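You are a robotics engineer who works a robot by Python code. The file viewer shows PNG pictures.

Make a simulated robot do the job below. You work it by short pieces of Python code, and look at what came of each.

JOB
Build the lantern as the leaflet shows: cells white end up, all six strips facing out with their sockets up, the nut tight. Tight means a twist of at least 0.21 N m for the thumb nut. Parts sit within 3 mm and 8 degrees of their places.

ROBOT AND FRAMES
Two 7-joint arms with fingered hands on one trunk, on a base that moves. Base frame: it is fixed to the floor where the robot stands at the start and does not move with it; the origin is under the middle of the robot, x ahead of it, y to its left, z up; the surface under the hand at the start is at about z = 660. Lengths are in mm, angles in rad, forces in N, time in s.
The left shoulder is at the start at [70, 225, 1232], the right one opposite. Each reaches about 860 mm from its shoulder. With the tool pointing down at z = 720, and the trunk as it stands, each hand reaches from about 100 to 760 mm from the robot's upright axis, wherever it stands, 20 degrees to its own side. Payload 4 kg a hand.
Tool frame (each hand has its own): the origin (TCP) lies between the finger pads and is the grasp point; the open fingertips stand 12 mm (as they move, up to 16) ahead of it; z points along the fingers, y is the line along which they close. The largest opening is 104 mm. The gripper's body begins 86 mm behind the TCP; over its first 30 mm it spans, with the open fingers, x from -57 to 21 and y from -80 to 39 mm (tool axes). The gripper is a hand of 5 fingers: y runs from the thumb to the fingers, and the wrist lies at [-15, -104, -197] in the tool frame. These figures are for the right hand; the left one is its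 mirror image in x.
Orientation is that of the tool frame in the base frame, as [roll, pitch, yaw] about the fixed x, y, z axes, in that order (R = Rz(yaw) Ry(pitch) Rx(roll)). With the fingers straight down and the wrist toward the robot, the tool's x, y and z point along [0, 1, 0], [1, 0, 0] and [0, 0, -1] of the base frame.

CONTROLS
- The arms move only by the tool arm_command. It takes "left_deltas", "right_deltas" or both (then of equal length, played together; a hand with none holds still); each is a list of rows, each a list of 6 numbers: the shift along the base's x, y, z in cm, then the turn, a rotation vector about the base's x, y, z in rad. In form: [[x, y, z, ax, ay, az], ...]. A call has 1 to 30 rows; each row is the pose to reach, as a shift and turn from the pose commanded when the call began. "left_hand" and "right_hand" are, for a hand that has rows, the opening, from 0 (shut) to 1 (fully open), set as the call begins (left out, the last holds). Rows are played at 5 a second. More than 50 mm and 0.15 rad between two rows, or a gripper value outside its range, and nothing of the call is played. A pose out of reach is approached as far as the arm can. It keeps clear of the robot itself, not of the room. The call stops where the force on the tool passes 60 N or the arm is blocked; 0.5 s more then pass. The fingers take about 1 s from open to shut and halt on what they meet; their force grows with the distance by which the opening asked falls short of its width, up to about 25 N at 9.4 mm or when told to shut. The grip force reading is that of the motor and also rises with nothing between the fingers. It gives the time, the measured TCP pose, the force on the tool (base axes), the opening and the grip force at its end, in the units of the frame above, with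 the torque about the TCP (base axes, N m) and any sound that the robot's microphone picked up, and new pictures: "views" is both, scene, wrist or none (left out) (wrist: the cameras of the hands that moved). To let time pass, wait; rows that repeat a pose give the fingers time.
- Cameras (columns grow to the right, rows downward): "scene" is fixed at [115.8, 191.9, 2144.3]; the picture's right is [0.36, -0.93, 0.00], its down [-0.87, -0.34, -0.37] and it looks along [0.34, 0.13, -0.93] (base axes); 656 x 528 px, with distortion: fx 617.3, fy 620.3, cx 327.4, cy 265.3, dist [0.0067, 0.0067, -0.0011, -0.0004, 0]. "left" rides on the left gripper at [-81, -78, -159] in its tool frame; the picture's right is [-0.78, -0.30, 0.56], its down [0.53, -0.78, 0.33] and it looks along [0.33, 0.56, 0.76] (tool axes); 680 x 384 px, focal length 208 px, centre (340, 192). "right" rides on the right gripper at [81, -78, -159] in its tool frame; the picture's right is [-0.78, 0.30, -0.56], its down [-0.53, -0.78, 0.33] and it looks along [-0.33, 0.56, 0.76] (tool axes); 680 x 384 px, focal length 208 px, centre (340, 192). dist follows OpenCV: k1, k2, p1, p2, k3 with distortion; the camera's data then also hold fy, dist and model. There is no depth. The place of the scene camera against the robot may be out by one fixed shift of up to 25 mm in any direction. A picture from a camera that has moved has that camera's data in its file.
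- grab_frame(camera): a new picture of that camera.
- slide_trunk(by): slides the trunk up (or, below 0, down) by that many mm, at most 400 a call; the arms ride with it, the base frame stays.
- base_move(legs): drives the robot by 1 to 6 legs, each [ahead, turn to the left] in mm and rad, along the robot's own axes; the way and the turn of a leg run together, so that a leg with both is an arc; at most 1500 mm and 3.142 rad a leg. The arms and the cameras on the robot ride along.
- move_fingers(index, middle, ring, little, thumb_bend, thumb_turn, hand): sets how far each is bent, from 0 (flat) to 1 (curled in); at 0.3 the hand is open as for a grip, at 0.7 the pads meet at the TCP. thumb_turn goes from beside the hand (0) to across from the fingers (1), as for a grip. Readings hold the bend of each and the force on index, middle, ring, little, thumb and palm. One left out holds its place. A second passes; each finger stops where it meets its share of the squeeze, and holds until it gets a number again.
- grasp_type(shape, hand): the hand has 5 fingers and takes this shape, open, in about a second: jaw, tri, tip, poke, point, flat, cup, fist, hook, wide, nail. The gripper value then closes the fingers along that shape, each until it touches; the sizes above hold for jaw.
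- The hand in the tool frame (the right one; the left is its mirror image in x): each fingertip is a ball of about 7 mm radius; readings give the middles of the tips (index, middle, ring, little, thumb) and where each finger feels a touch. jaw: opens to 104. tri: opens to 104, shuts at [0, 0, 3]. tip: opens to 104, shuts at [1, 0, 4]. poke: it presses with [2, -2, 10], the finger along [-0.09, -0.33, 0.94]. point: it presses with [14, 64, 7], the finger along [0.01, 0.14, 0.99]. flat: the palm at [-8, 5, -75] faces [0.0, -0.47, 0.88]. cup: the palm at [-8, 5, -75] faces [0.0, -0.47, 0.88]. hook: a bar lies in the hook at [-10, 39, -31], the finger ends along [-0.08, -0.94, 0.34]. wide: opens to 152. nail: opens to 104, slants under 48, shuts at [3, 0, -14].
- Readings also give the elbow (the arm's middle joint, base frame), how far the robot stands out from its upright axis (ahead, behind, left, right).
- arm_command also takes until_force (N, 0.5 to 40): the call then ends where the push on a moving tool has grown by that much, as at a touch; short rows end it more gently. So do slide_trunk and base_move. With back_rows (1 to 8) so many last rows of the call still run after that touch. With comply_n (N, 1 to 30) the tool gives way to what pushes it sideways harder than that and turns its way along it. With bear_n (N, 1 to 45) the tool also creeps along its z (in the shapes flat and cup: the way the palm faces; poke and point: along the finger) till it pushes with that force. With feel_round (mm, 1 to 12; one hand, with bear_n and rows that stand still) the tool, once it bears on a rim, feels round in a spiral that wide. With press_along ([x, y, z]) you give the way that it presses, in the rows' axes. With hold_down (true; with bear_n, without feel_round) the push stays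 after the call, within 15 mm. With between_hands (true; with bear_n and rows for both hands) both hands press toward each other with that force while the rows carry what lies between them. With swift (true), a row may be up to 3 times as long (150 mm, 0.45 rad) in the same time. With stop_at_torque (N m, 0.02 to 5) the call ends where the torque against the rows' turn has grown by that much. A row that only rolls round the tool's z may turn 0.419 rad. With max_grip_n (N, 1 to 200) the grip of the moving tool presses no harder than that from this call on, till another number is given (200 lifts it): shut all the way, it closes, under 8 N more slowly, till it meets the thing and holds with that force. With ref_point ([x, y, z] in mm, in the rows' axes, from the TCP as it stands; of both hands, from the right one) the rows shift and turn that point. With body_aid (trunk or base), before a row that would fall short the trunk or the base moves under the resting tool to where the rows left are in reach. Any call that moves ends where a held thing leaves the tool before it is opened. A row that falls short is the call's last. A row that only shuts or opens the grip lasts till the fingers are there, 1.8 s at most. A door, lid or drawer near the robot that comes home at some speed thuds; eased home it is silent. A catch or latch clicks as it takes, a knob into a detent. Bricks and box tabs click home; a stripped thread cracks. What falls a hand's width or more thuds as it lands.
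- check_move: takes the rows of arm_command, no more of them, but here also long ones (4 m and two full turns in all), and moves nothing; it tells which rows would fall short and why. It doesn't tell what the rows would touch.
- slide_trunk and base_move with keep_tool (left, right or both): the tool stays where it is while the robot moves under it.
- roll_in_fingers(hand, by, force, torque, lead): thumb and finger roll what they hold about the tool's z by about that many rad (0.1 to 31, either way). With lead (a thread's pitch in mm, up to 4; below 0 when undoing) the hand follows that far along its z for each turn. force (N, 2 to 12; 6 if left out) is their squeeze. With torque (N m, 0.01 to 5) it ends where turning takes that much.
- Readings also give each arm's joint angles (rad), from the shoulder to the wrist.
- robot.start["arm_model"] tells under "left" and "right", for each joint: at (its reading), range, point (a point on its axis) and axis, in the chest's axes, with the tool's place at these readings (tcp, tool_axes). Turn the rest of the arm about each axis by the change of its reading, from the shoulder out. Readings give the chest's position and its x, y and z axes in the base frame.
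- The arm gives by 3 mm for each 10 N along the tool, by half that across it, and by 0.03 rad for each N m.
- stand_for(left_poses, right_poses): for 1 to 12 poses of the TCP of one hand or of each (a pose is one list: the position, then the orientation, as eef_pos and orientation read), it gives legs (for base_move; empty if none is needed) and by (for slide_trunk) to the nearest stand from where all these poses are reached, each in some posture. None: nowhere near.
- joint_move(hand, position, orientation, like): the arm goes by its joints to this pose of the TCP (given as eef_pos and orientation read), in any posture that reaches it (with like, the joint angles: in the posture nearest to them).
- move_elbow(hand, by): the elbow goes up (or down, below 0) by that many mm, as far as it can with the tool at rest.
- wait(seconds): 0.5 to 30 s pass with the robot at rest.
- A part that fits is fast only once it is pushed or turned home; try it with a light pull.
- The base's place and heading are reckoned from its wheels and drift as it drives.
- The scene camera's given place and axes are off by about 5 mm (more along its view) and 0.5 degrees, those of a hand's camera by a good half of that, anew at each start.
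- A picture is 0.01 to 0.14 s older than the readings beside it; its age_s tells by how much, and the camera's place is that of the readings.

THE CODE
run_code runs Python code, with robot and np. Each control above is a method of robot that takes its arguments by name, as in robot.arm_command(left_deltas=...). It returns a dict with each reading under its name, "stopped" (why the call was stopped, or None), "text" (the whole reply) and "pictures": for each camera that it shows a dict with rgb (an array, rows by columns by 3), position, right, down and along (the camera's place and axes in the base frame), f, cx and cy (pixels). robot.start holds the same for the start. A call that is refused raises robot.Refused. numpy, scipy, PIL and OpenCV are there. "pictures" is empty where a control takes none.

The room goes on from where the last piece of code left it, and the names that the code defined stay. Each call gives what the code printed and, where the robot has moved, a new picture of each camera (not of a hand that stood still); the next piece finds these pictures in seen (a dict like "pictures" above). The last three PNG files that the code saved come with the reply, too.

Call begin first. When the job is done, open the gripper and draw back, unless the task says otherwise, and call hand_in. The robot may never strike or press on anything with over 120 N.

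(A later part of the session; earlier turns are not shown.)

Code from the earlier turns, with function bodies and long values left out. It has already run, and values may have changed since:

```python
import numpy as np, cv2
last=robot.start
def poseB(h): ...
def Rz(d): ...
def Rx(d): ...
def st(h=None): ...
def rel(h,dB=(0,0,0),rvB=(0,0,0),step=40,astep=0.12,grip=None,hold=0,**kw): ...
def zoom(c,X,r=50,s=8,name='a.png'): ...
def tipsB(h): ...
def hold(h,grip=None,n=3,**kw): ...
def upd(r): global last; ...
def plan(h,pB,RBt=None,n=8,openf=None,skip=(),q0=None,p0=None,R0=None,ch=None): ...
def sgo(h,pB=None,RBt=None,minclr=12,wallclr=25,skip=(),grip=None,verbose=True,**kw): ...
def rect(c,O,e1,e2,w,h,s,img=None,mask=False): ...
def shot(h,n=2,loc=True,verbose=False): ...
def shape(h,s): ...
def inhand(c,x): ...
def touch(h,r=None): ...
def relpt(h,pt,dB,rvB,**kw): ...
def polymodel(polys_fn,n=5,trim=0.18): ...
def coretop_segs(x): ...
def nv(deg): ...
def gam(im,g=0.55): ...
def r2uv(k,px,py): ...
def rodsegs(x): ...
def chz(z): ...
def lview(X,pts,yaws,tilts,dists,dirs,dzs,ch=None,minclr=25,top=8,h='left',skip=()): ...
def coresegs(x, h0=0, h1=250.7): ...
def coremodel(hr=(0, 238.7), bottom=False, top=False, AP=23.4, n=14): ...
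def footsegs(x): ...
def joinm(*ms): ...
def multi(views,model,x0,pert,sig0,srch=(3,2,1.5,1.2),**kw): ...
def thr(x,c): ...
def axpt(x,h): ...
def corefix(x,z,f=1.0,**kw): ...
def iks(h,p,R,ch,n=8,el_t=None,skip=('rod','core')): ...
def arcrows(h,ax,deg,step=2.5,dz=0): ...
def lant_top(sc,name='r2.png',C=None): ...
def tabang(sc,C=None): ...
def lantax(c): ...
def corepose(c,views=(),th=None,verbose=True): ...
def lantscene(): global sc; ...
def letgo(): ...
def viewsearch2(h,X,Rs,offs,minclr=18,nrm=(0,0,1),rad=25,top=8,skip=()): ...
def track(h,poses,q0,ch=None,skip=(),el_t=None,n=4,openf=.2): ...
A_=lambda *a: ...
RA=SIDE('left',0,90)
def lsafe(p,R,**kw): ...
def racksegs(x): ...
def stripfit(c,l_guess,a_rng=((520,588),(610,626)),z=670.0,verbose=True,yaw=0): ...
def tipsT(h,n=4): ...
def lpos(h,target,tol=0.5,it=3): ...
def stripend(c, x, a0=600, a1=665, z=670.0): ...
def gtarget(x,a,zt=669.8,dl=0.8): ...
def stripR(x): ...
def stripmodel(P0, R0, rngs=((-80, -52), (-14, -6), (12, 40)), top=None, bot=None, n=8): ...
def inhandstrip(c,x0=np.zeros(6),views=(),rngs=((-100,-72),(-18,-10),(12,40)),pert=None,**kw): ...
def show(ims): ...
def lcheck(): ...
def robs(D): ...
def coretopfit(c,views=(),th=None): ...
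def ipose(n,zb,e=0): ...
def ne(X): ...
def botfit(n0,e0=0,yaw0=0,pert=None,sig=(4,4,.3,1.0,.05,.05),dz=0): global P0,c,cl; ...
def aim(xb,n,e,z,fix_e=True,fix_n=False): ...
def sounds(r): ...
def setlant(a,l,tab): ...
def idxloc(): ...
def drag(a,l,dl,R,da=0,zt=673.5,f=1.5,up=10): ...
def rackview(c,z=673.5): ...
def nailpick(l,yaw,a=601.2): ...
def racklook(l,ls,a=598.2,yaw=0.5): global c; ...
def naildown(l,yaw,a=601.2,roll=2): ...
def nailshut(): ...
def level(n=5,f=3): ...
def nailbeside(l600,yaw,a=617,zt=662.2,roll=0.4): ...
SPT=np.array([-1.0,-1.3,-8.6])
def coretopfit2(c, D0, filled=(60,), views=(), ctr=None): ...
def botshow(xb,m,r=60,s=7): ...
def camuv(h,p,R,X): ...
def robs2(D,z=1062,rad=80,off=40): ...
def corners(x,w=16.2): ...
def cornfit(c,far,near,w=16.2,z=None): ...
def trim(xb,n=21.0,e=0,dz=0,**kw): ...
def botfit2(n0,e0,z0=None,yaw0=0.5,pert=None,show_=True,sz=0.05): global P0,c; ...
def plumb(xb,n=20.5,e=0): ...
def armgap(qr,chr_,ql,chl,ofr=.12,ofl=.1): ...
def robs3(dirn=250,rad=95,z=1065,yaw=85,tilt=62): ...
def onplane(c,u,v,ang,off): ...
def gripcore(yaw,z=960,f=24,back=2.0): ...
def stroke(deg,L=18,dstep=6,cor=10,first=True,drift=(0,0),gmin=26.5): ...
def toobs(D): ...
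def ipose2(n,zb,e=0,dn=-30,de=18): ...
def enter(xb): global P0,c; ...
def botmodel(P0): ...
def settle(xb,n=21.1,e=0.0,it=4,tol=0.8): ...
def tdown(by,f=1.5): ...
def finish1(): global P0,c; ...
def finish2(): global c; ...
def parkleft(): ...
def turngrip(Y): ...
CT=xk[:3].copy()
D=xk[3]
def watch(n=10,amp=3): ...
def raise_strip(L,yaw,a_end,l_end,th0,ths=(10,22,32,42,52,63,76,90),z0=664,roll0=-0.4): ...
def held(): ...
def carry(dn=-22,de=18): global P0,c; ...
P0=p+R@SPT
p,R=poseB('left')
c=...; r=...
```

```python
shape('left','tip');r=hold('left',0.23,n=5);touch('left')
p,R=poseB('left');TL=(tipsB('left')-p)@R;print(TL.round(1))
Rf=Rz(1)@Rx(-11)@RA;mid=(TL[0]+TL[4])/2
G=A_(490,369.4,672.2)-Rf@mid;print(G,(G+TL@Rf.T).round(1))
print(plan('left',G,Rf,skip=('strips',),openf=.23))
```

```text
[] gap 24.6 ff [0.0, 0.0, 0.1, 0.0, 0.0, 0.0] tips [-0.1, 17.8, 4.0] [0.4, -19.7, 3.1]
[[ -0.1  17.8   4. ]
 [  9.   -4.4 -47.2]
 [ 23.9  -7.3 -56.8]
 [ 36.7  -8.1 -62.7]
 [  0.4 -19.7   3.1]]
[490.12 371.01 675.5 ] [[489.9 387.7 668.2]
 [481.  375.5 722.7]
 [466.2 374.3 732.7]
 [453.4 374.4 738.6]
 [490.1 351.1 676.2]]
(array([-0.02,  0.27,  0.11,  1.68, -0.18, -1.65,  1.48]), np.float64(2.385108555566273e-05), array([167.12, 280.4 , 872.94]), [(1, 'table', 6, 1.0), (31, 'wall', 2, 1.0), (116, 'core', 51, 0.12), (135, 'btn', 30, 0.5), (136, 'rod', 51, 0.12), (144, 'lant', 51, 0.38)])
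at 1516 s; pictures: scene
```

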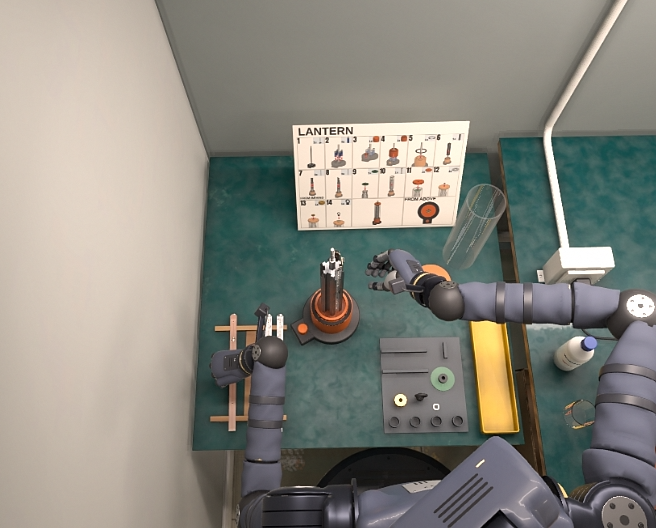

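```python
G[2]+=0.7
sgo('left',G+[0,0,16],Rf,skip=('strips','table'),minclr=5,wallclr=5,step=10,until_force=3)
lpos('left',G+[0,0,14],tol=0.6)
r=rel('left',G-poseB('left')[0],step=1.5,until_force=1.5,hold=2);print(r['stopped']);touch('left');print(tipsB('left')[[0,4]].round(1))
r=hold('left',0.0,n=7,max_grip_n=5);touch('left');st('left');print(tipsB('left')[[0,4]].round(1))
c=shot('left',2);p,R=poseB('left');show([gam(zoom(c,p+[45,0,0],r=110,s=4,name=None))])
```

```text
left [489.7 372.2 692.1] elb [169. 282. 873.] [(30, 'wall', 2), (141, 'btn', 34)]
None
[] gap 24.6 ff [0.0, 0.0, 0.0, 0.0, 0.1, 0.0] tips [-0.1, 17.8, 4.0] [0.4, -19.7, 3.1]
[[490.9 387.3 669.1]
 [491.  350.7 677.3]]
['left_touch: [[-0.6, 0.9, 1.8], -, -, -, [-0.9, -0.5, 2.0]]'] gap 11.6 ff [0.9, 0.0, 0.1, 0.0, 0.8, 0.1] tips [-2.4, 7.6, 1.4] [-0.3, -8.7, 0.5]
left B [491.09 370.63 676.6 ] z [-0.004, -0.193, -0.981] y [-0.018, 0.981, -0.193] F [-0.32 -0.52  0.6 ] T [-0.01, -0.02, 0.01] gap 11.6 gf 5.4 ff [0.9, 0.0, 0.1, 0.0, 0.8, 0.1] elb [166.95 282.5  871.2 ] q [-0.02, 0.27, 0.11, 1.68, -0.18, -1.66, 1.47]
[[493.3 377.9 673.7]
 [491.5 362.  677.8]]
at 1525 s; pictures: scene, left, p5.png
```

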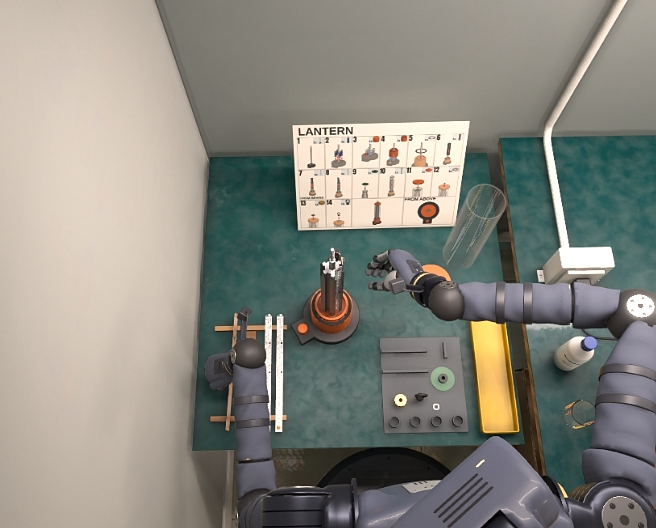

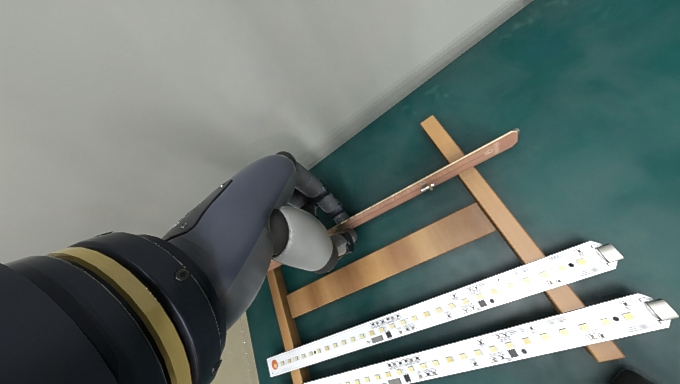

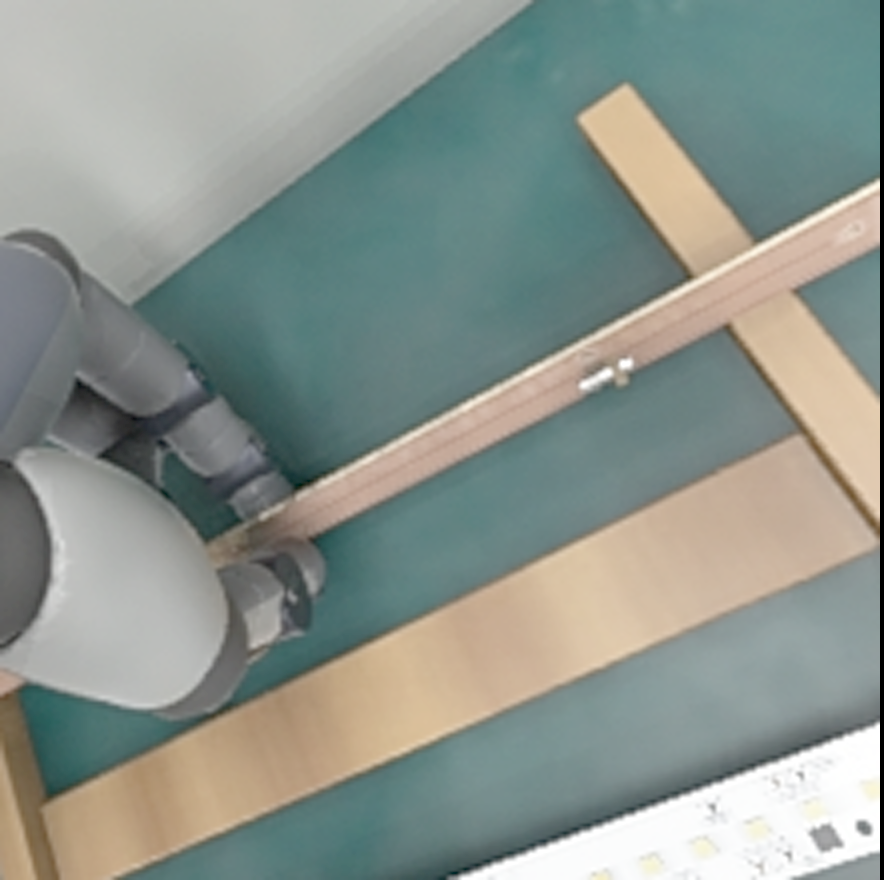

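```python
r=hold('left',0.0,n=4,max_grip_n=9);touch('left')
p,R=poseB('left');Pe=A_(p[0],369.5,672.3)
r=relpt('left',Pe,[0,0,0.8],np.radians(31)*np.array([1,0.017,0]),step=5,astep=0.04,until_force=3,hold=1);touch('left');st('left');print(tipsB('left')[[0,4]].round(1))
c=shot('left',2);p,R=poseB('left');show([gam(zoom(c,p+[45,0,0],r=110,s=4,name=None))])
```

```text
['left_touch: [[-1.1, 0.9, 2.3], -, -, -, [-0.4, -0.7, 2.0]]'] gap 8.1 ff [4.9, 0.2, 0.0, 0.0, 4.7, 0.0] tips [-1.5, 5.2, 2.3] [0.3, -7.4, 1.0]
['left_touch: [[-1.7, 1.3, 3.3], -, -, -, [-1.2, -0.6, 2.2]]'] gap 4.6 ff [5.9, 0.0, 0.1, 0.1, 5.8, 0.0] tips [-1.9, 4.5, 3.3] [-0.2, -7.0, 1.9]
left B [493.02 368.75 676.8 ] z [-0.013, 0.34, -0.941] y [-0.014, 0.94, 0.34] F [-0.7 -0.9  0.8] T [0.01, -0.02, 0.02] gap 4.6 gf 8.9 ff [5.9, 0.0, 0.1, 0.1, 5.8, 0.0] elb [176.23 264.07 867.2 ] q [0.01, 0.24, -0.22, 1.54, -0.74, -1.72, 1.75]
[[494.8 374.1 675.2]
 [493.3 362.8 672.6]]
at 1529 s; pictures: scene, left, p6.png
```

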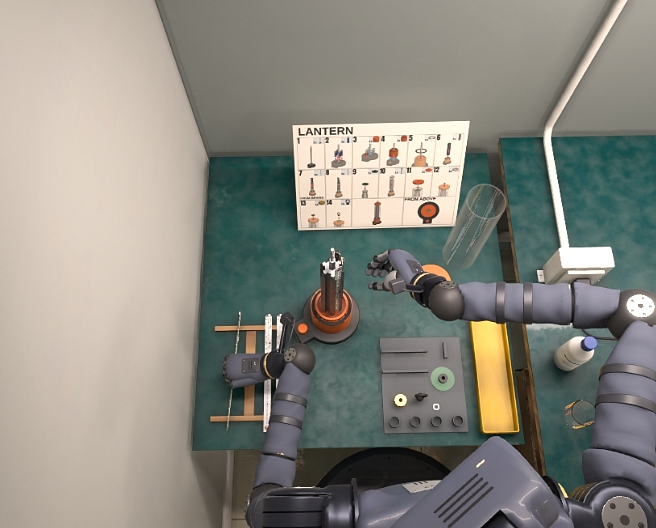

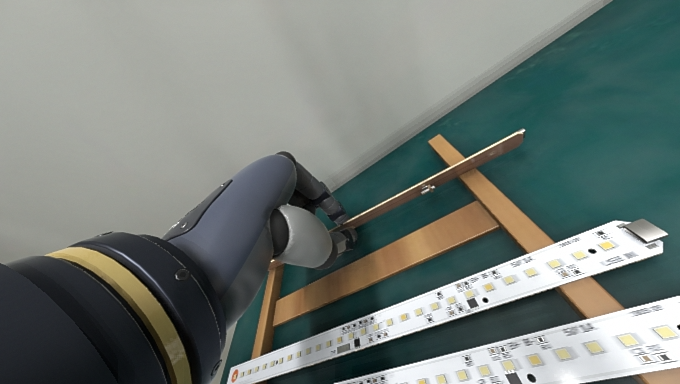

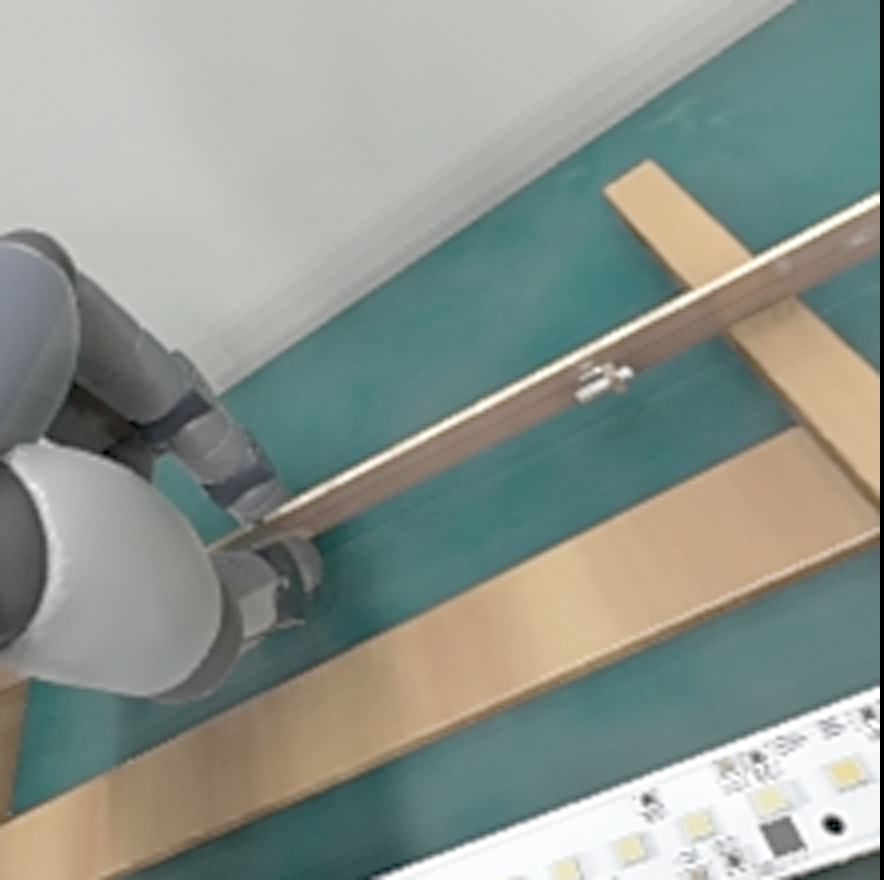

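```python
r=hold('left',0.16,n=4);touch('left');print(tipsB('left')[[0,4]].round(1))
r=rel('left',[0,-3,2],step=1.5,until_force=2)
r=hold('left',0.30,n=4);touch('left');print(tipsB('left')[[0,4]].round(1))
r=rel('left',[0,-3,0],step=1.5,until_force=2);touch('left')
c=shot('left',2);p,R=poseB('left');show([gam(zoom(c,p+[45,0,0],r=110,s=4,name=None))])
```

```text
['left_touch: [-, -, -, -, [-2.7, -18.5, 11.5]]'] gap 18.0 ff [0.1, 0.1, 0.1, 0.0, 1.7, 0.0] tips [-1.3, 15.0, 3.6] [-0.2, -16.1, 3.4]
[[494.1 384.3 678.6]
 [493.4 355.  668.2]]
['left_touch: [-, -, -, -, [-3.0, -28.5, 7.0]]'] gap 31.8 ff [0.1, 0.0, 0.0, 0.0, 3.8, 0.0] tips [0.1, 22.3, 3.5] [0.0, -21.8, 2.0]
[[490.8 388.9 684.3]
 [491.5 346.9 670.9]]
  >> stopped in row 2 (left hand): the force on the tool changed by as much as was asked; the commanded pose now lies on the row's line, as far along as the tool got
['left_touch: [-, -, -, -, [-2.9, -28.6, 7.7]]'] gap 30.7 ff [0.1, 0.0, 0.1, 0.0, 6.1, 0.0] tips [0.1, 22.3, 3.5] [-0.2, -22.5, 3.4]
at 1535 s; pictures: scene, left, p0.png
```

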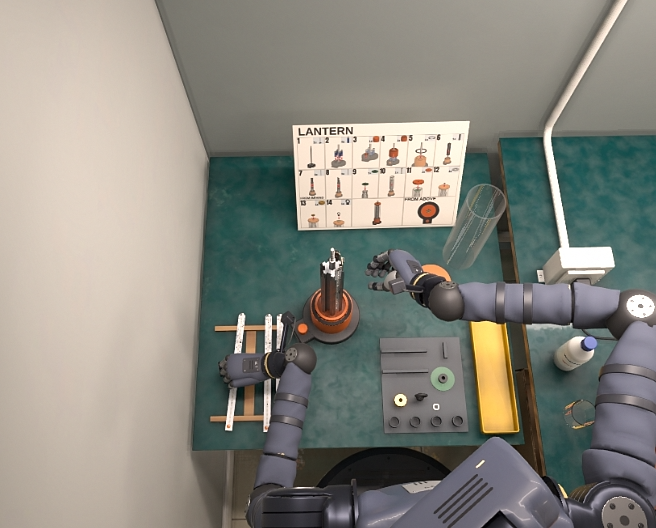

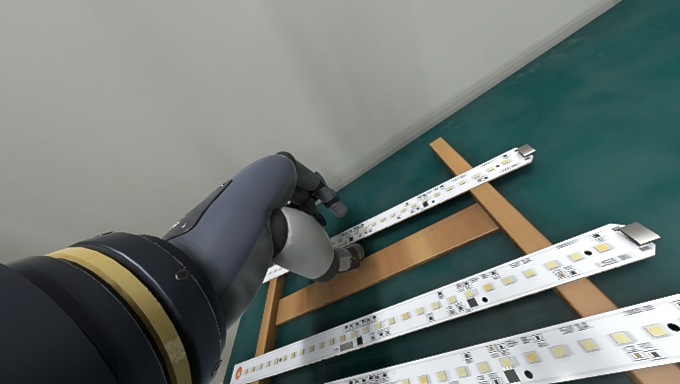

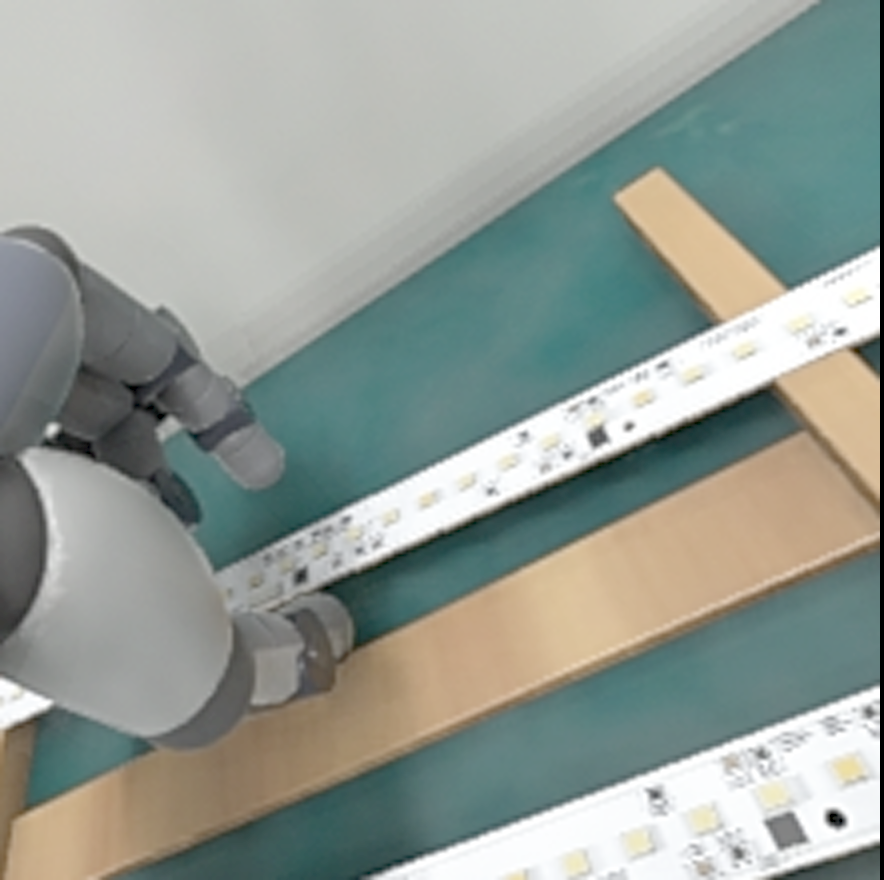

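```python
r=rel('left',[0,-1,5],step=1.5);touch('left')
r=rel('left',[0,-5,30],step=5);touch('left')
sgo('left',A_(520,360,725),Rz(0)@Rx(0)@RA,skip=('strips','table'),minclr=5,wallclr=5,step=15,astep=0.08)
shape('left','nail');hold('left',0.22,n=4)
o=racklook(368,[(354,-4),(286,0)],yaw=0)
```

```text
['left_touch: [-, -, -, -, [-3.7, -28.7, 11.9]]'] gap 34.4 ff [0.0, 0.0, 0.1, 0.1, 4.1, 0.1] tips [0.1, 22.3, 3.5] [0.7, -26.4, 2.8]
[] gap 31.2 ff [0.0, 0.0, 0.0, 0.0, 0.0, 0.1] tips [0.1, 22.3, 3.5] [-1.0, -23.3, 3.3]
left [519.9 359.4 724.5] elb [199. 266. 871.] [(46, 'wall', 2), (101, 'core', 51)]
left [598.8 369.3 690.3] elb [274. 259. 888.] [(41, 'wall', 2), (66, 'core', 65)]
strip [354.42  -4.65  16.8 ] score 23
strip [285.56  -0.14  16.36] score 38
at 1546 s; pictures: scene, left, p1.png
```

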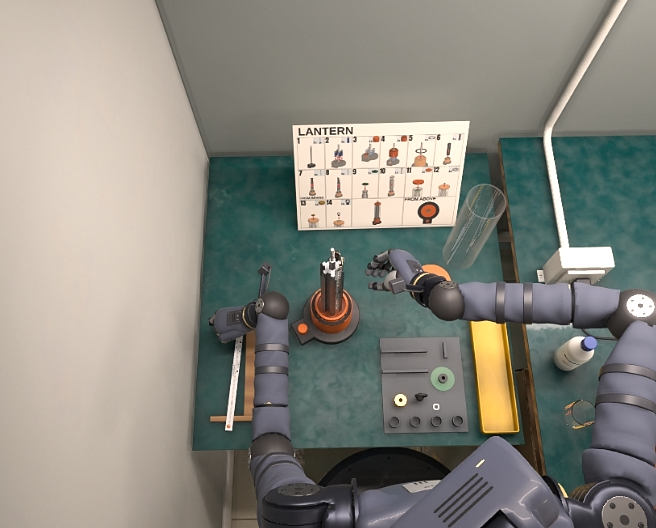

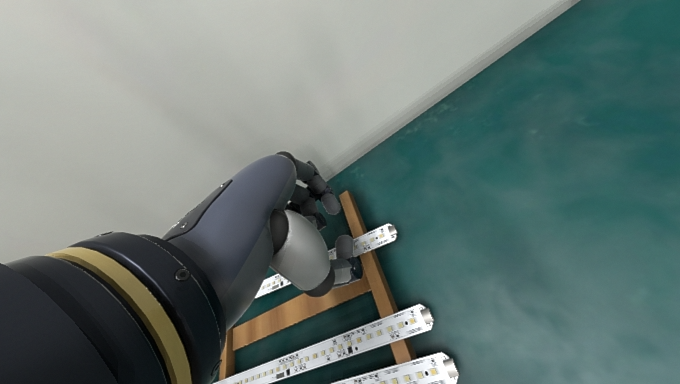

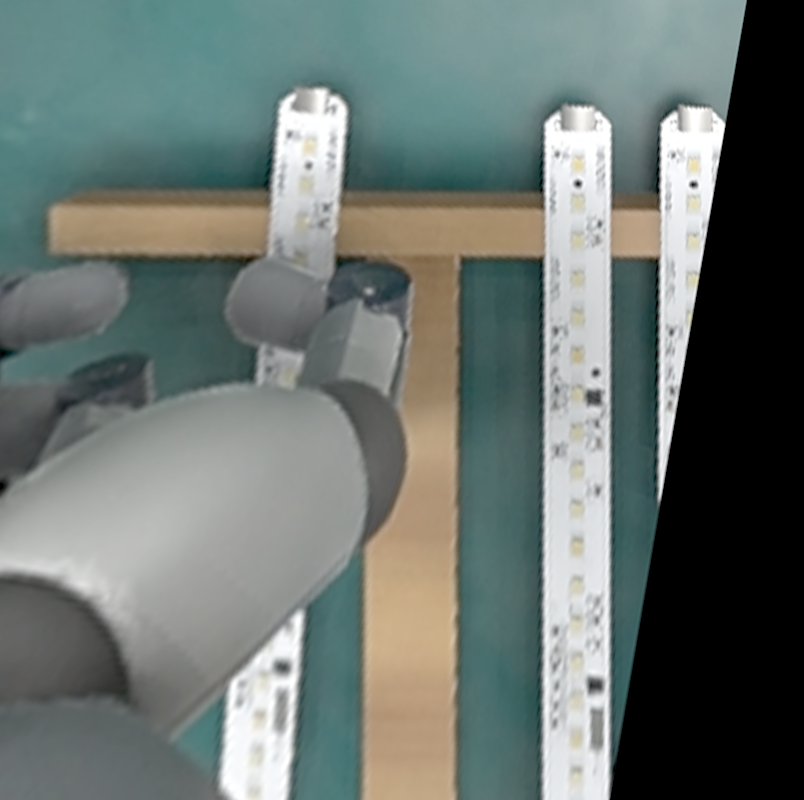

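```python
G=nailbeside(354.4+17.5*np.tan(np.radians(-4.65))-17.5*np.tan(np.radians(-2)),-2.0,a=617.5)
r=hold('left',0.0,n=6,max_grip_n=5);touch('left');st('left')
r=hold('left',0.07,n=5,max_grip_n=200);touch('left');st('left')
r=rel('left',[0,0,5],step=3,hold=1);touch('left')
watch(4)
c=shot('left',2);p,R=poseB('left');show([gam(zoom(c,p+R@SPT,r=50,s=8,name=None))])
```

```text
left [613.5 352.9 672.6] elb [285. 262. 894.] [(52, 'core', 65), (58, 'wall', 2)]
[615.9 352.9 670.3] roll 0.1
None [613.2 353.9 662.2] [614.5 352.9 662.2]
[] gap 22.9 ff [0.1, 0.1, 0.0, 0.1, 0.1, 0.0] tips [-3.7, 18.0, -13.3] [-2.2, -18.9, -15.3]
roll 0.1 [[617.6 371.7 675.6]
 [614.7 334.9 677.5]]
['left_touch: [[-3.5, 5.5, -13.5], -, -, -, [-4.2, -9.0, -8.5]]'] gap 10.3 ff [4.2, 0.0, 0.0, 0.0, 4.2, 0.1] tips [-3.0, 11.2, -14.4] [-2.8, -14.1, -14.3]
left B [613.61 354.3  662.3 ] z [0.001, 0.001, -1.0] y [0.037, 0.999, 0.001] F [-0.04 -0.09  1.4 ] T [-0.07, 0.03, -0.01] gap 10.3 gf 4.8 ff [4.2, 0.0, 0.0, 0.0, 4.2, 0.1] elb [288.31 256.27 896.2 ] q [0.36, 0.23, -0.15, 1.18, -0.39, -1.53, 1.62]
['left_touch: [[-3.7, 6.4, -12.0], -, -, -, [-4.6, -9.0, -8.8]]'] gap 9.0 ff [5.9, 0.0, 0.0, 0.0, 5.9, 0.0] tips [-3.0, 10.5, -13.0] [-2.8, -14.1, -14.3]
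left B [613.71 354.27 662.4 ] z [0.001, 0.001, -1.0] y [0.037, 0.999, 0.001] F [0.75 0.77 1.2 ] T [-0.03, 0.01, 0.02] gap 9.0 gf 4.1 ff [5.9, 0.0, 0.0, 0.0, 5.9, 0.0] elb [288.31 256.27 896.2 ] q [0.36, 0.23, -0.15, 1.18, -0.39, -1.54, 1.62]
['left_touch: [[-2.7, 5.7, -12.9], -, -, -, [-3.1, -9.3, -7.8]]'] gap 9.3 ff [4.7, 0.0, 0.0, 0.0, 5.0, 0.1] tips [-4.7, 10.5, -14.1] [-2.8, -14.1, -14.3]
1556.5 9.3 5.1 4.7 4.9 [0.74, 0.99, 1.0, 1.0, 0.5, 1.0] ['left_touch: [[-3.2, 6.5, -13.3], -, -, -, [-2.7, -9.2, -8.3]]']
1557.0 9.3 5.2 4.7 5.0 [0.74, 0.99, 1.0, 1.0, 0.5, 1.0] ['left_touch: [[-2.5, 4.6, -12.9], -, -, -, [-4.2, -8.7, -7.4]]']
1557.5 9.3 4.9 4.6 4.9 [0.74, 0.99, 1.0, 1.0, 0.5, 1.0] ['left_touch: [[-2.3, 5.8, -12.9], -, -, -, [-2.6, -8.6, -7.7]]']
1558.1 9.3 4.4 4.7 4.9 [0.74, 0.99, 1.0, 1.0, 0.5, 1.0] ['left_touch: [[-3.3, 5.6, -13.0], -, -, -, [-3.3, -8.5, -7.6]]']
at 1558 s; pictures: scene, left, p2.png
```

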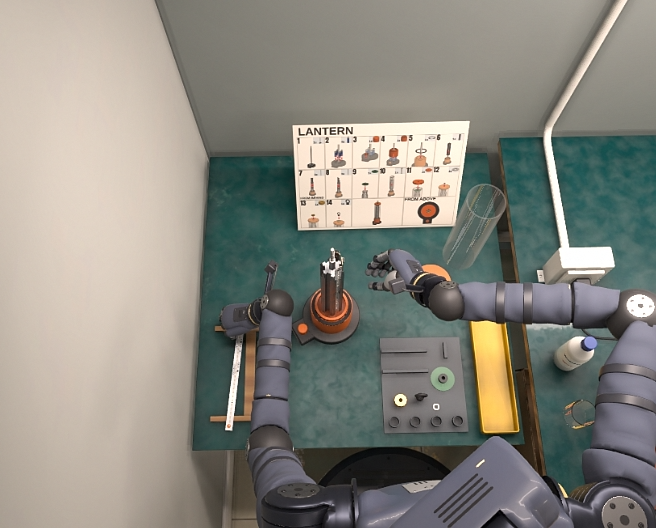

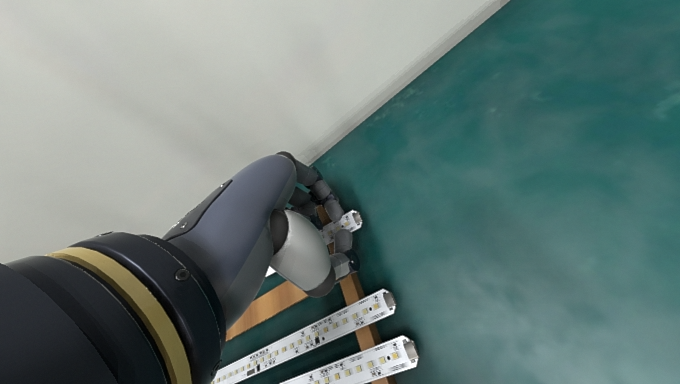

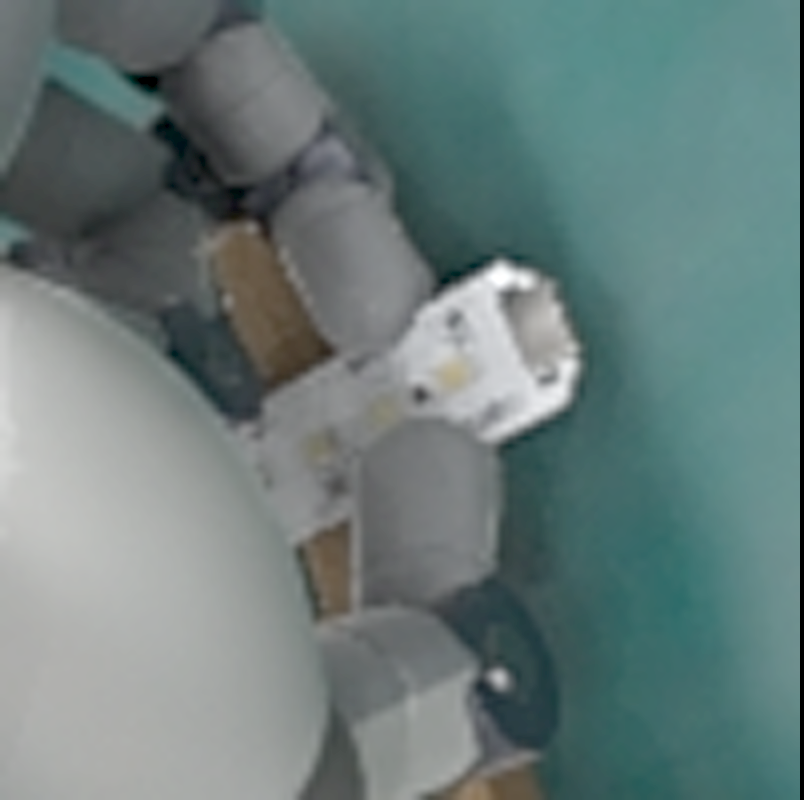

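```python
r=rel('left',[0,0,-3.8],step=2,hold=1)
r=hold('left',0.2,n=4,max_grip_n=5);touch('left')
p,R=poseB('left');print(p.round(1),np.degrees(np.arcsin(R[2,1])).round(1))
relpt('left',p+R@SPT,[0,0,0],np.radians([1.2,0,0]),hold=2)
r=hold('left',0.0,n=6,max_grip_n=5);touch('left');st('left')
```

```text
[] gap 21.5 ff [0.0, 0.0, 0.1, 0.0, 0.1, 0.0] tips [-2.8, 18.3, -13.8] [-2.7, -18.5, -15.3]
[615.7 353.1 661.9] 0.1
['left_touch: [[-3.2, 6.9, -8.3], -, -, -, [-2.4, -8.6, -8.8]]'] gap 10.2 ff [5.4, 0.0, 0.1, 0.0, 4.8, 0.1] tips [-4.6, 11.8, -13.1] [-3.1, -13.8, -14.5]
left B [615.88 352.72 662.3 ] z [0.003, 0.023, -1.0] y [0.037, 0.999, 0.024] F [0.03 0.85 2.  ] T [-0.03, 0.01, 0.0] gap 10.2 gf 5.4 ff [5.4, 0.0, 0.1, 0.0, 4.8, 0.1] elb [287.89 260.77 897.7 ] q [0.36, 0.22, -0.16, 1.17, -0.41, -1.54, 1.63]
at 1563 s; pictures: scene, left
```

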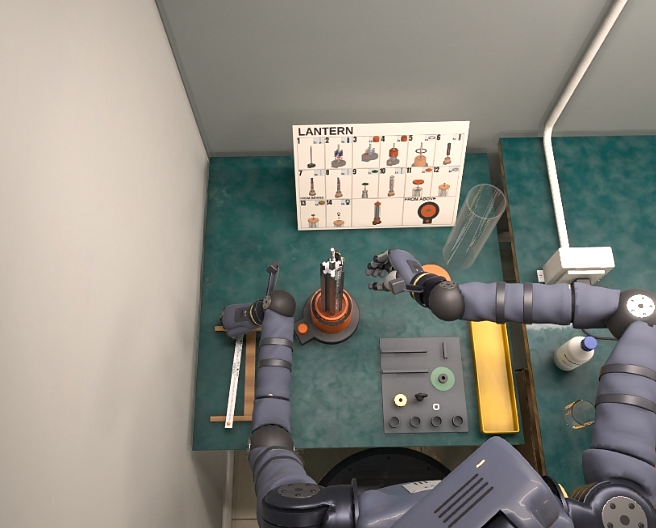

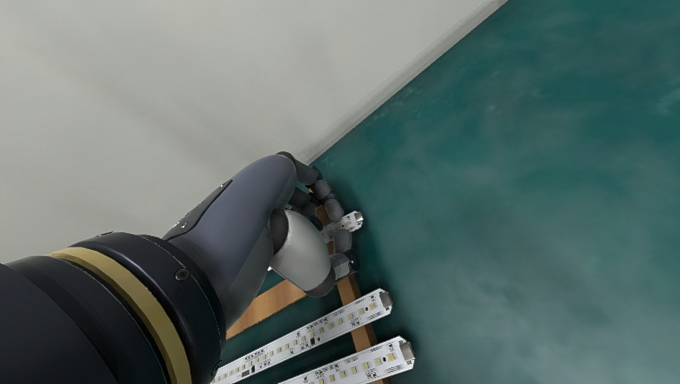

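```python
r=hold('left',0.05,n=5,max_grip_n=200);touch('left')
r=rel('left',[0,0,6],step=3,hold=1);touch('left')
for by in(25,-25,25,-25):
    r=upd(robot.slide_trunk(by=float(by)));print(r['stopped'],r['left_finger_force']);touch('left')
watch(4,amp=6)
c=shot('left',2);p,R=poseB('left');show([gam(zoom(c,p+R@SPT,r=50,s=8,name=None))])
```

```text
['left_touch: [[-3.4, 7.5, -9.0], -, -, -, [-2.3, -8.5, -8.9]]'] gap 10.2 ff [5.7, 0.0, 0.0, 0.0, 5.0, 0.1] tips [-4.6, 11.8, -13.1] [-3.1, -13.8, -14.5]
['left_touch: [[-1.8, 7.6, -8.5], -, -, -, [0.0, -9.3, -7.3]]'] gap 9.7 ff [7.1, 0.0, 0.0, 0.0, 4.1, 0.0] tips [-4.6, 11.8, -13.1] [-3.1, -13.8, -14.5]
None 4.4
['left_touch: [[-2.8, 7.0, -9.1], -, -, -, [-0.3, -9.2, -8.2]]'] gap 9.7 ff [7.1, 0.0, 0.0, 0.1, 4.0, 0.0] tips [-4.6, 11.8, -13.1] [-3.1, -13.8, -14.5]
None 8.5
['left_touch: [[-1.7, 5.4, -9.9], -, -, -, [-0.9, -9.7, -6.9]]'] gap 9.6 ff [9.0, 0.0, 0.0, 0.0, 5.7, 0.0] tips [-2.6, 9.9, -14.5] [-2.9, -15.3, -13.9]
None 8.1
['left_touch: [[-2.3, 5.2, -10.5], -, -, -, [-1.6, -9.9, -7.0]]'] gap 8.1 ff [11.6, 0.0, 0.0, 0.0, 8.1, 0.0] tips [-3.8, 9.2, -14.4] [-2.9, -15.3, -13.9]
None 6.7
['left_touch: [[-2.4, 6.5, -9.5], -, -, -, [-0.8, -9.2, -7.4]]'] gap 7.8 ff [10.3, 0.1, 0.0, 0.0, 6.8, 0.1] tips [-2.4, 11.2, -12.5] [-2.9, -14.5, -14.4]
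1570.2 7.8 6.4 10.3 6.9 [0.74, 1.0, 1.0, 1.0, 0.5, 1.0] ['left_touch: [[-2.2, 6.3, -9.1], -, -, -, [-0.9, -9.2, -6.9]]']
1570.9 7.8 6.0 10.5 6.9 [0.74, 1.0, 1.0, 1.0, 0.5, 1.0] ['left_touch: [[-1.6, 5.8, -8.7], -, -, -, [-0.4, -8.9, -7.2]]']
1571.6 7.8 6.9 10.5 6.9 [0.74, 1.0, 1.0, 1.0, 0.5, 1.0] ['left_touch: [[-1.8, 6.2, -9.3], -, -, -, [-1.7, -8.6, -7.9]]']
1572.3 7.8 6.5 10.6 6.9 [0.74, 1.0, 1.0, 1.0, 0.5, 1.0] ['left_touch: [[-2.0, 5.6, -8.9], -, -, -, [-0.9, -8.4, -6.5]]']
at 1572 s; pictures: scene, left, p3.png
```

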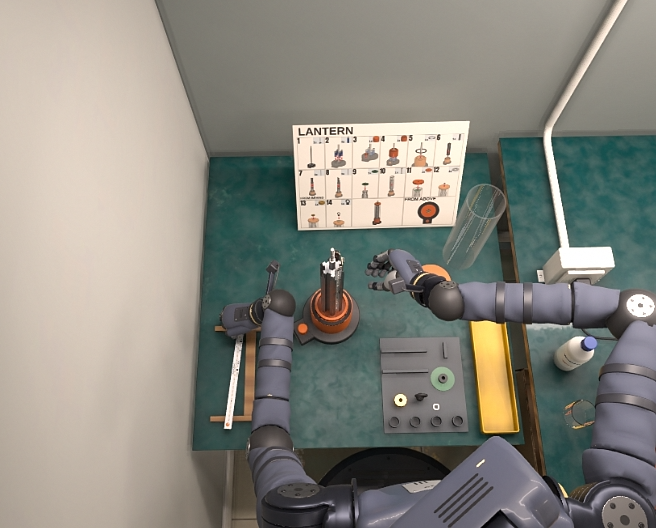

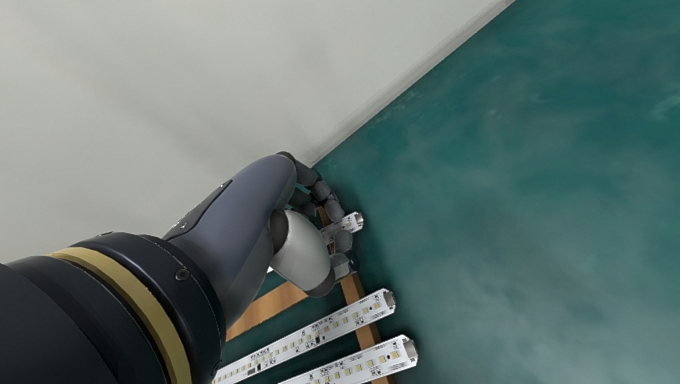

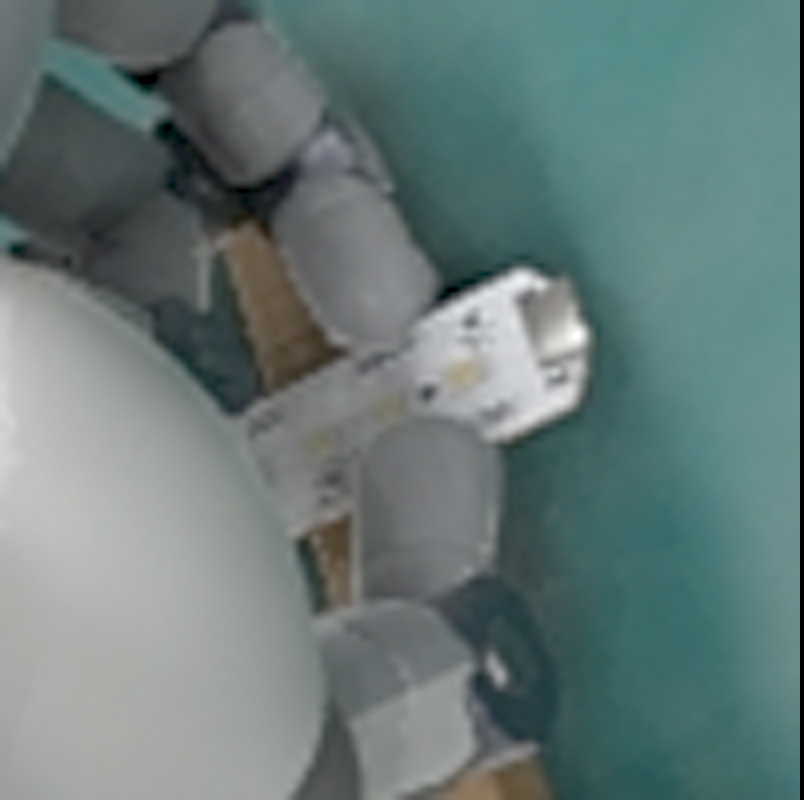

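```python
r=hold('left',0.0,n=4,max_grip_n=9);touch('left')
LP=264.5
raise_strip(LP,0,580,355,2,z0=666,roll0=-1.3)
r=upd(robot.slide_trunk(by=40.0,until_force=15,keep_tool='right'));print(r['stopped']);touch('left');held()
```

```text
['left_touch: [[-2.3, 6.0, -9.5], -, -, -, [1.0, -8.7, -7.9]]'] gap 7.9 ff [12.9, 0.1, 0.1, 0.1, 8.4, 0.1] tips [-2.4, 11.2, -12.5] [-2.9, -14.5, -14.4]
10 [614. 354. 711.] elb [257. 264. 885.] 7.9 9.1 [12.4, 0.0, 0.0, 0.0, 8.3, 0.0] ['left_touch: [[-2.3, 5.0, -9.0], -, -, -, [1.2, -9.1, -7.2]]']
22 [607. 356. 762.] elb [218. 276. 877.] 7.9 9.1 [11.9, 0.0, 0.1, 0.1, 8.3, 0.0] ['left_touch: [[-1.8, 5.9, -9.3], -, -, -, [0.9, -8.6, -7.0]]']
32 [607. 355. 798.] elb [192. 274. 875.] 7.9 8.8 [11.8, 0.2, 0.0, 0.0, 8.4, 0.0] ['left_touch: [[-2.4, 5.7, -9.4], -, -, -, [0.8, -9.1, -7.0]]']
42 [604. 356. 837.] elb [171. 280. 874.] 7.9 9.2 [11.6, 0.0, 0.0, 0.0, 8.2, 0.0] ['left_touch: [[-2.0, 6.4, -8.6], -, -, -, [0.2, -9.4, -7.2]]']
52 [601. 353. 867.] elb [144. 277. 875.] 7.9 9.3 [11.6, 0.0, 0.1, 0.1, 8.3, 0.1] ['left_touch: [[-2.1, 6.1, -9.3], -, -, -, [0.9, -9.2, -7.2]]']
63 [599. 355. 898.] elb [124. 278. 871.] 7.9 8.8 [11.6, 0.0, 0.0, 0.0, 8.2, 0.1] ['left_touch: [[-2.5, 6.1, -8.4], -, -, -, [0.7, -9.5, -7.7]]']
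76 [592. 356. 924.] elb [103. 255. 873.] 7.9 8.9 [12.0, 0.0, 0.1, 0.0, 8.2, 0.0] ['left_touch: [[-2.7, 5.8, -8.4], -, -, -, [1.1, -9.4, -7.1]]']
90 [589. 356. 932.] elb [ 82. 242. 871.] 8.0 8.7 [13.7, 0.0, 0.1, 0.1, 8.9, 0.1] ['left_touch: [[-2.5, 6.4, -8.1], -, -, -, [-0.8, -8.4, -6.7]]']
None
['left_touch: [[-2.4, 6.7, -8.1], -, -, -, [-2.5, -8.3, -7.1]]'] gap 8.1 ff [14.0, 0.1, 0.0, 0.0, 9.0, 0.0] tips [-2.4, 11.2, -12.5] [-2.3, -13.8, -14.7]
at 1588 s; pictures: scene, left
```

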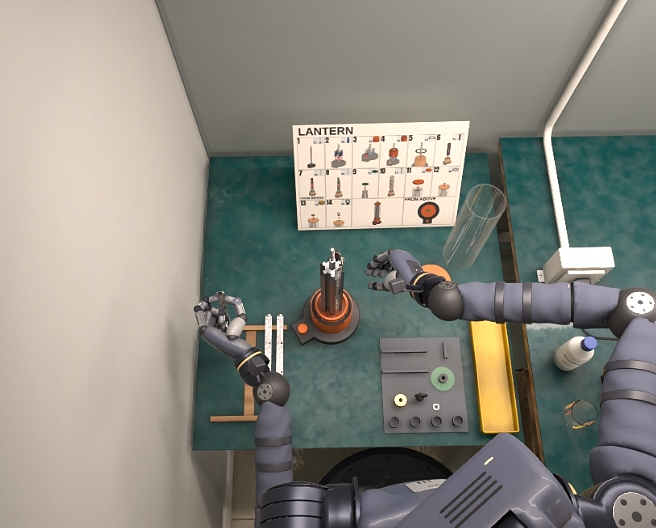

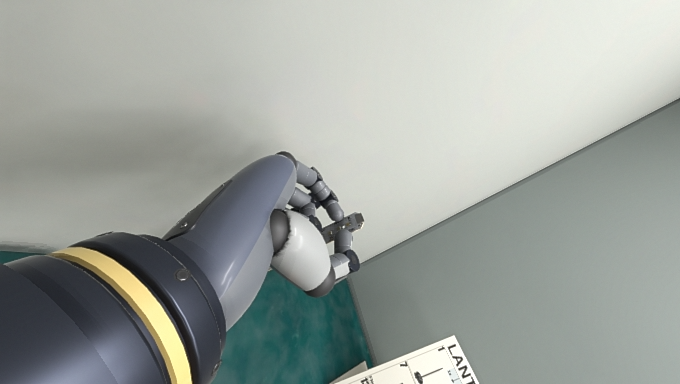

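```python
r=upd(robot.slide_trunk(by=float(1436-last['chest position'][2]),until_force=15,keep_tool='right'));print(r['stopped']);touch('left');held()
sgo('right',*robs2(D),minclr=15,step=25,astep=0.1,until_force=4);held()
c=shot('right',3);xk,mk=coretopfit2(c,D,filled=(60,120,180),ctr=CT);CT=xk[:3].copy();D=xk[3]
carry(-28,16)
```

```text
None
['left_touch: [[-1.8, 6.6, -8.8], -, -, -, [-1.8, -9.0, -6.8]]'] gap 8.1 ff [11.3, 0.0, 0.0, 0.0, 8.2, 0.0] tips [-2.4, 11.2, -12.5] [-2.3, -13.8, -14.7]
right [600.7  47.1 880.6] elb [ 380. -221. 1207.] [(40, 'core', 51), (54, 'rod', 51)]
best [ 627.04  128.93 1003.86  154.58] score 61 of 65
left [ 590.9  271.5 1287.6] elb [ 121.  264. 1117.] [(138, 'wall', 41), (219, 'rod', 26)]
left [ 586.3  164.9 1282.2] elb [ 103.  258. 1116.] [(149, 'wall', 64), (161, 'rod', 25)]
left [ 601.6  145.6 1278.9] elb [ 130.  253. 1116.] [(146, 'rod', 22), (150, 'wall', 64)]
['left_touch: [[-1.9, 6.2, -8.7], -, -, -, [1.1, -9.2, -6.6]]'] gap 8.1 ff [14.8, 0.0, 0.0, 0.0, 7.1, 0.0] tips [-2.5, 9.9, -13.4] [-2.3, -13.8, -14.7]
[  38.8   -2.9 1279. ]
at 1612 s; pictures: scene, right, left, p4.png
```

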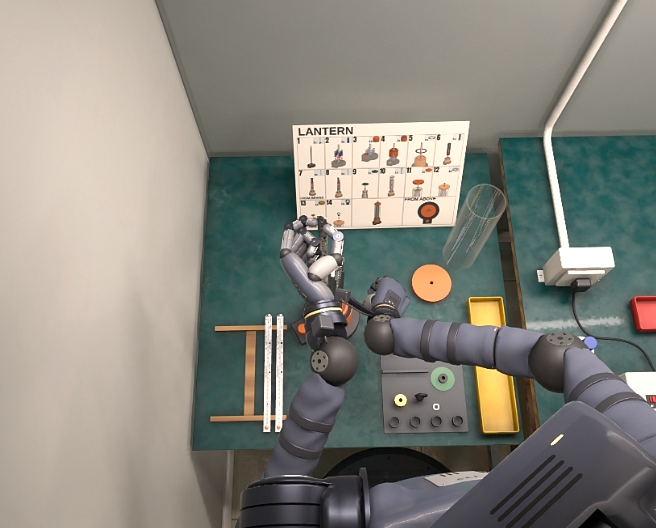

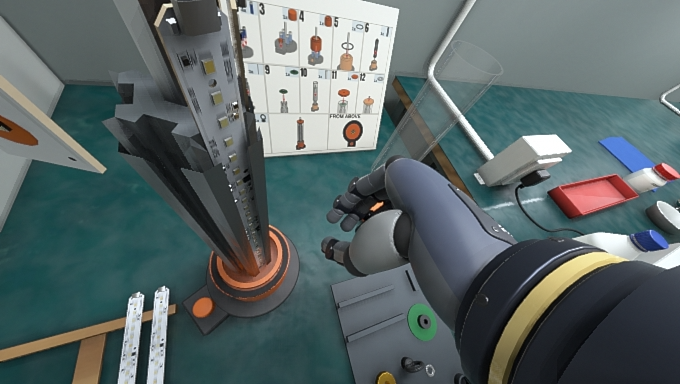

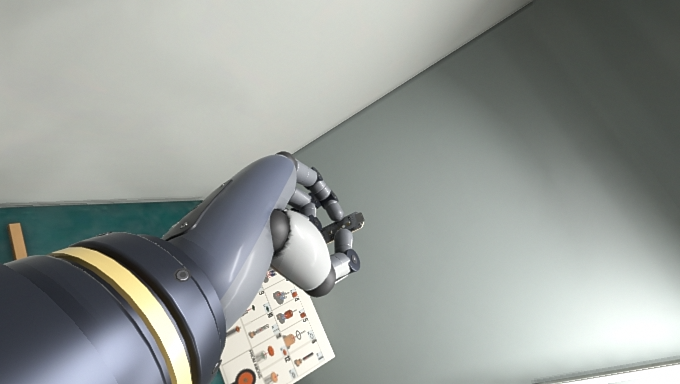

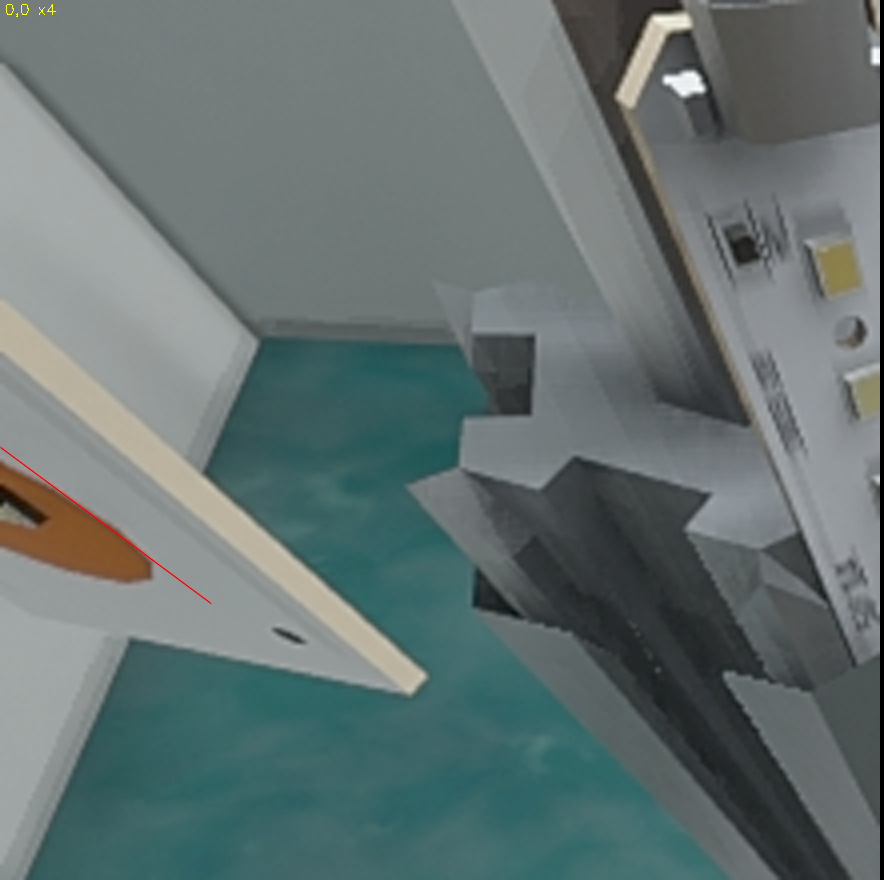

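```python
x,f=cornfit(c,(35/4,617/4),(412/4,696/4));print(x,P0[2]-x[2])
aim(x,25,0,1010,fix_n=True)
xb=botfit2(25,0,pert=[(dn,de) for dn in(-3,-1.5,0,1.5,3) for de in(-3,-1.5,0,1.5,3)]);touch('left')
```

```text
[  41.91    0.81 1015.3     1.73] 263.7448034346419
best [  24.91    1.89 1009.2    -1.94   16.2     1.2 ] score 44 of 56
pinch [  22.6    0.1 1273.7]
['left_touch: [[-1.7, 6.9, -7.7], -, -, -, [0.8, -8.7, -7.4]]'] gap 8.1 ff [14.9, 0.1, 0.0, 0.1, 7.1, 0.0] tips [-2.5, 9.9, -13.4] [-2.3, -13.8, -14.7]
at 1613 s; pictures: scene, left, p5.png
```

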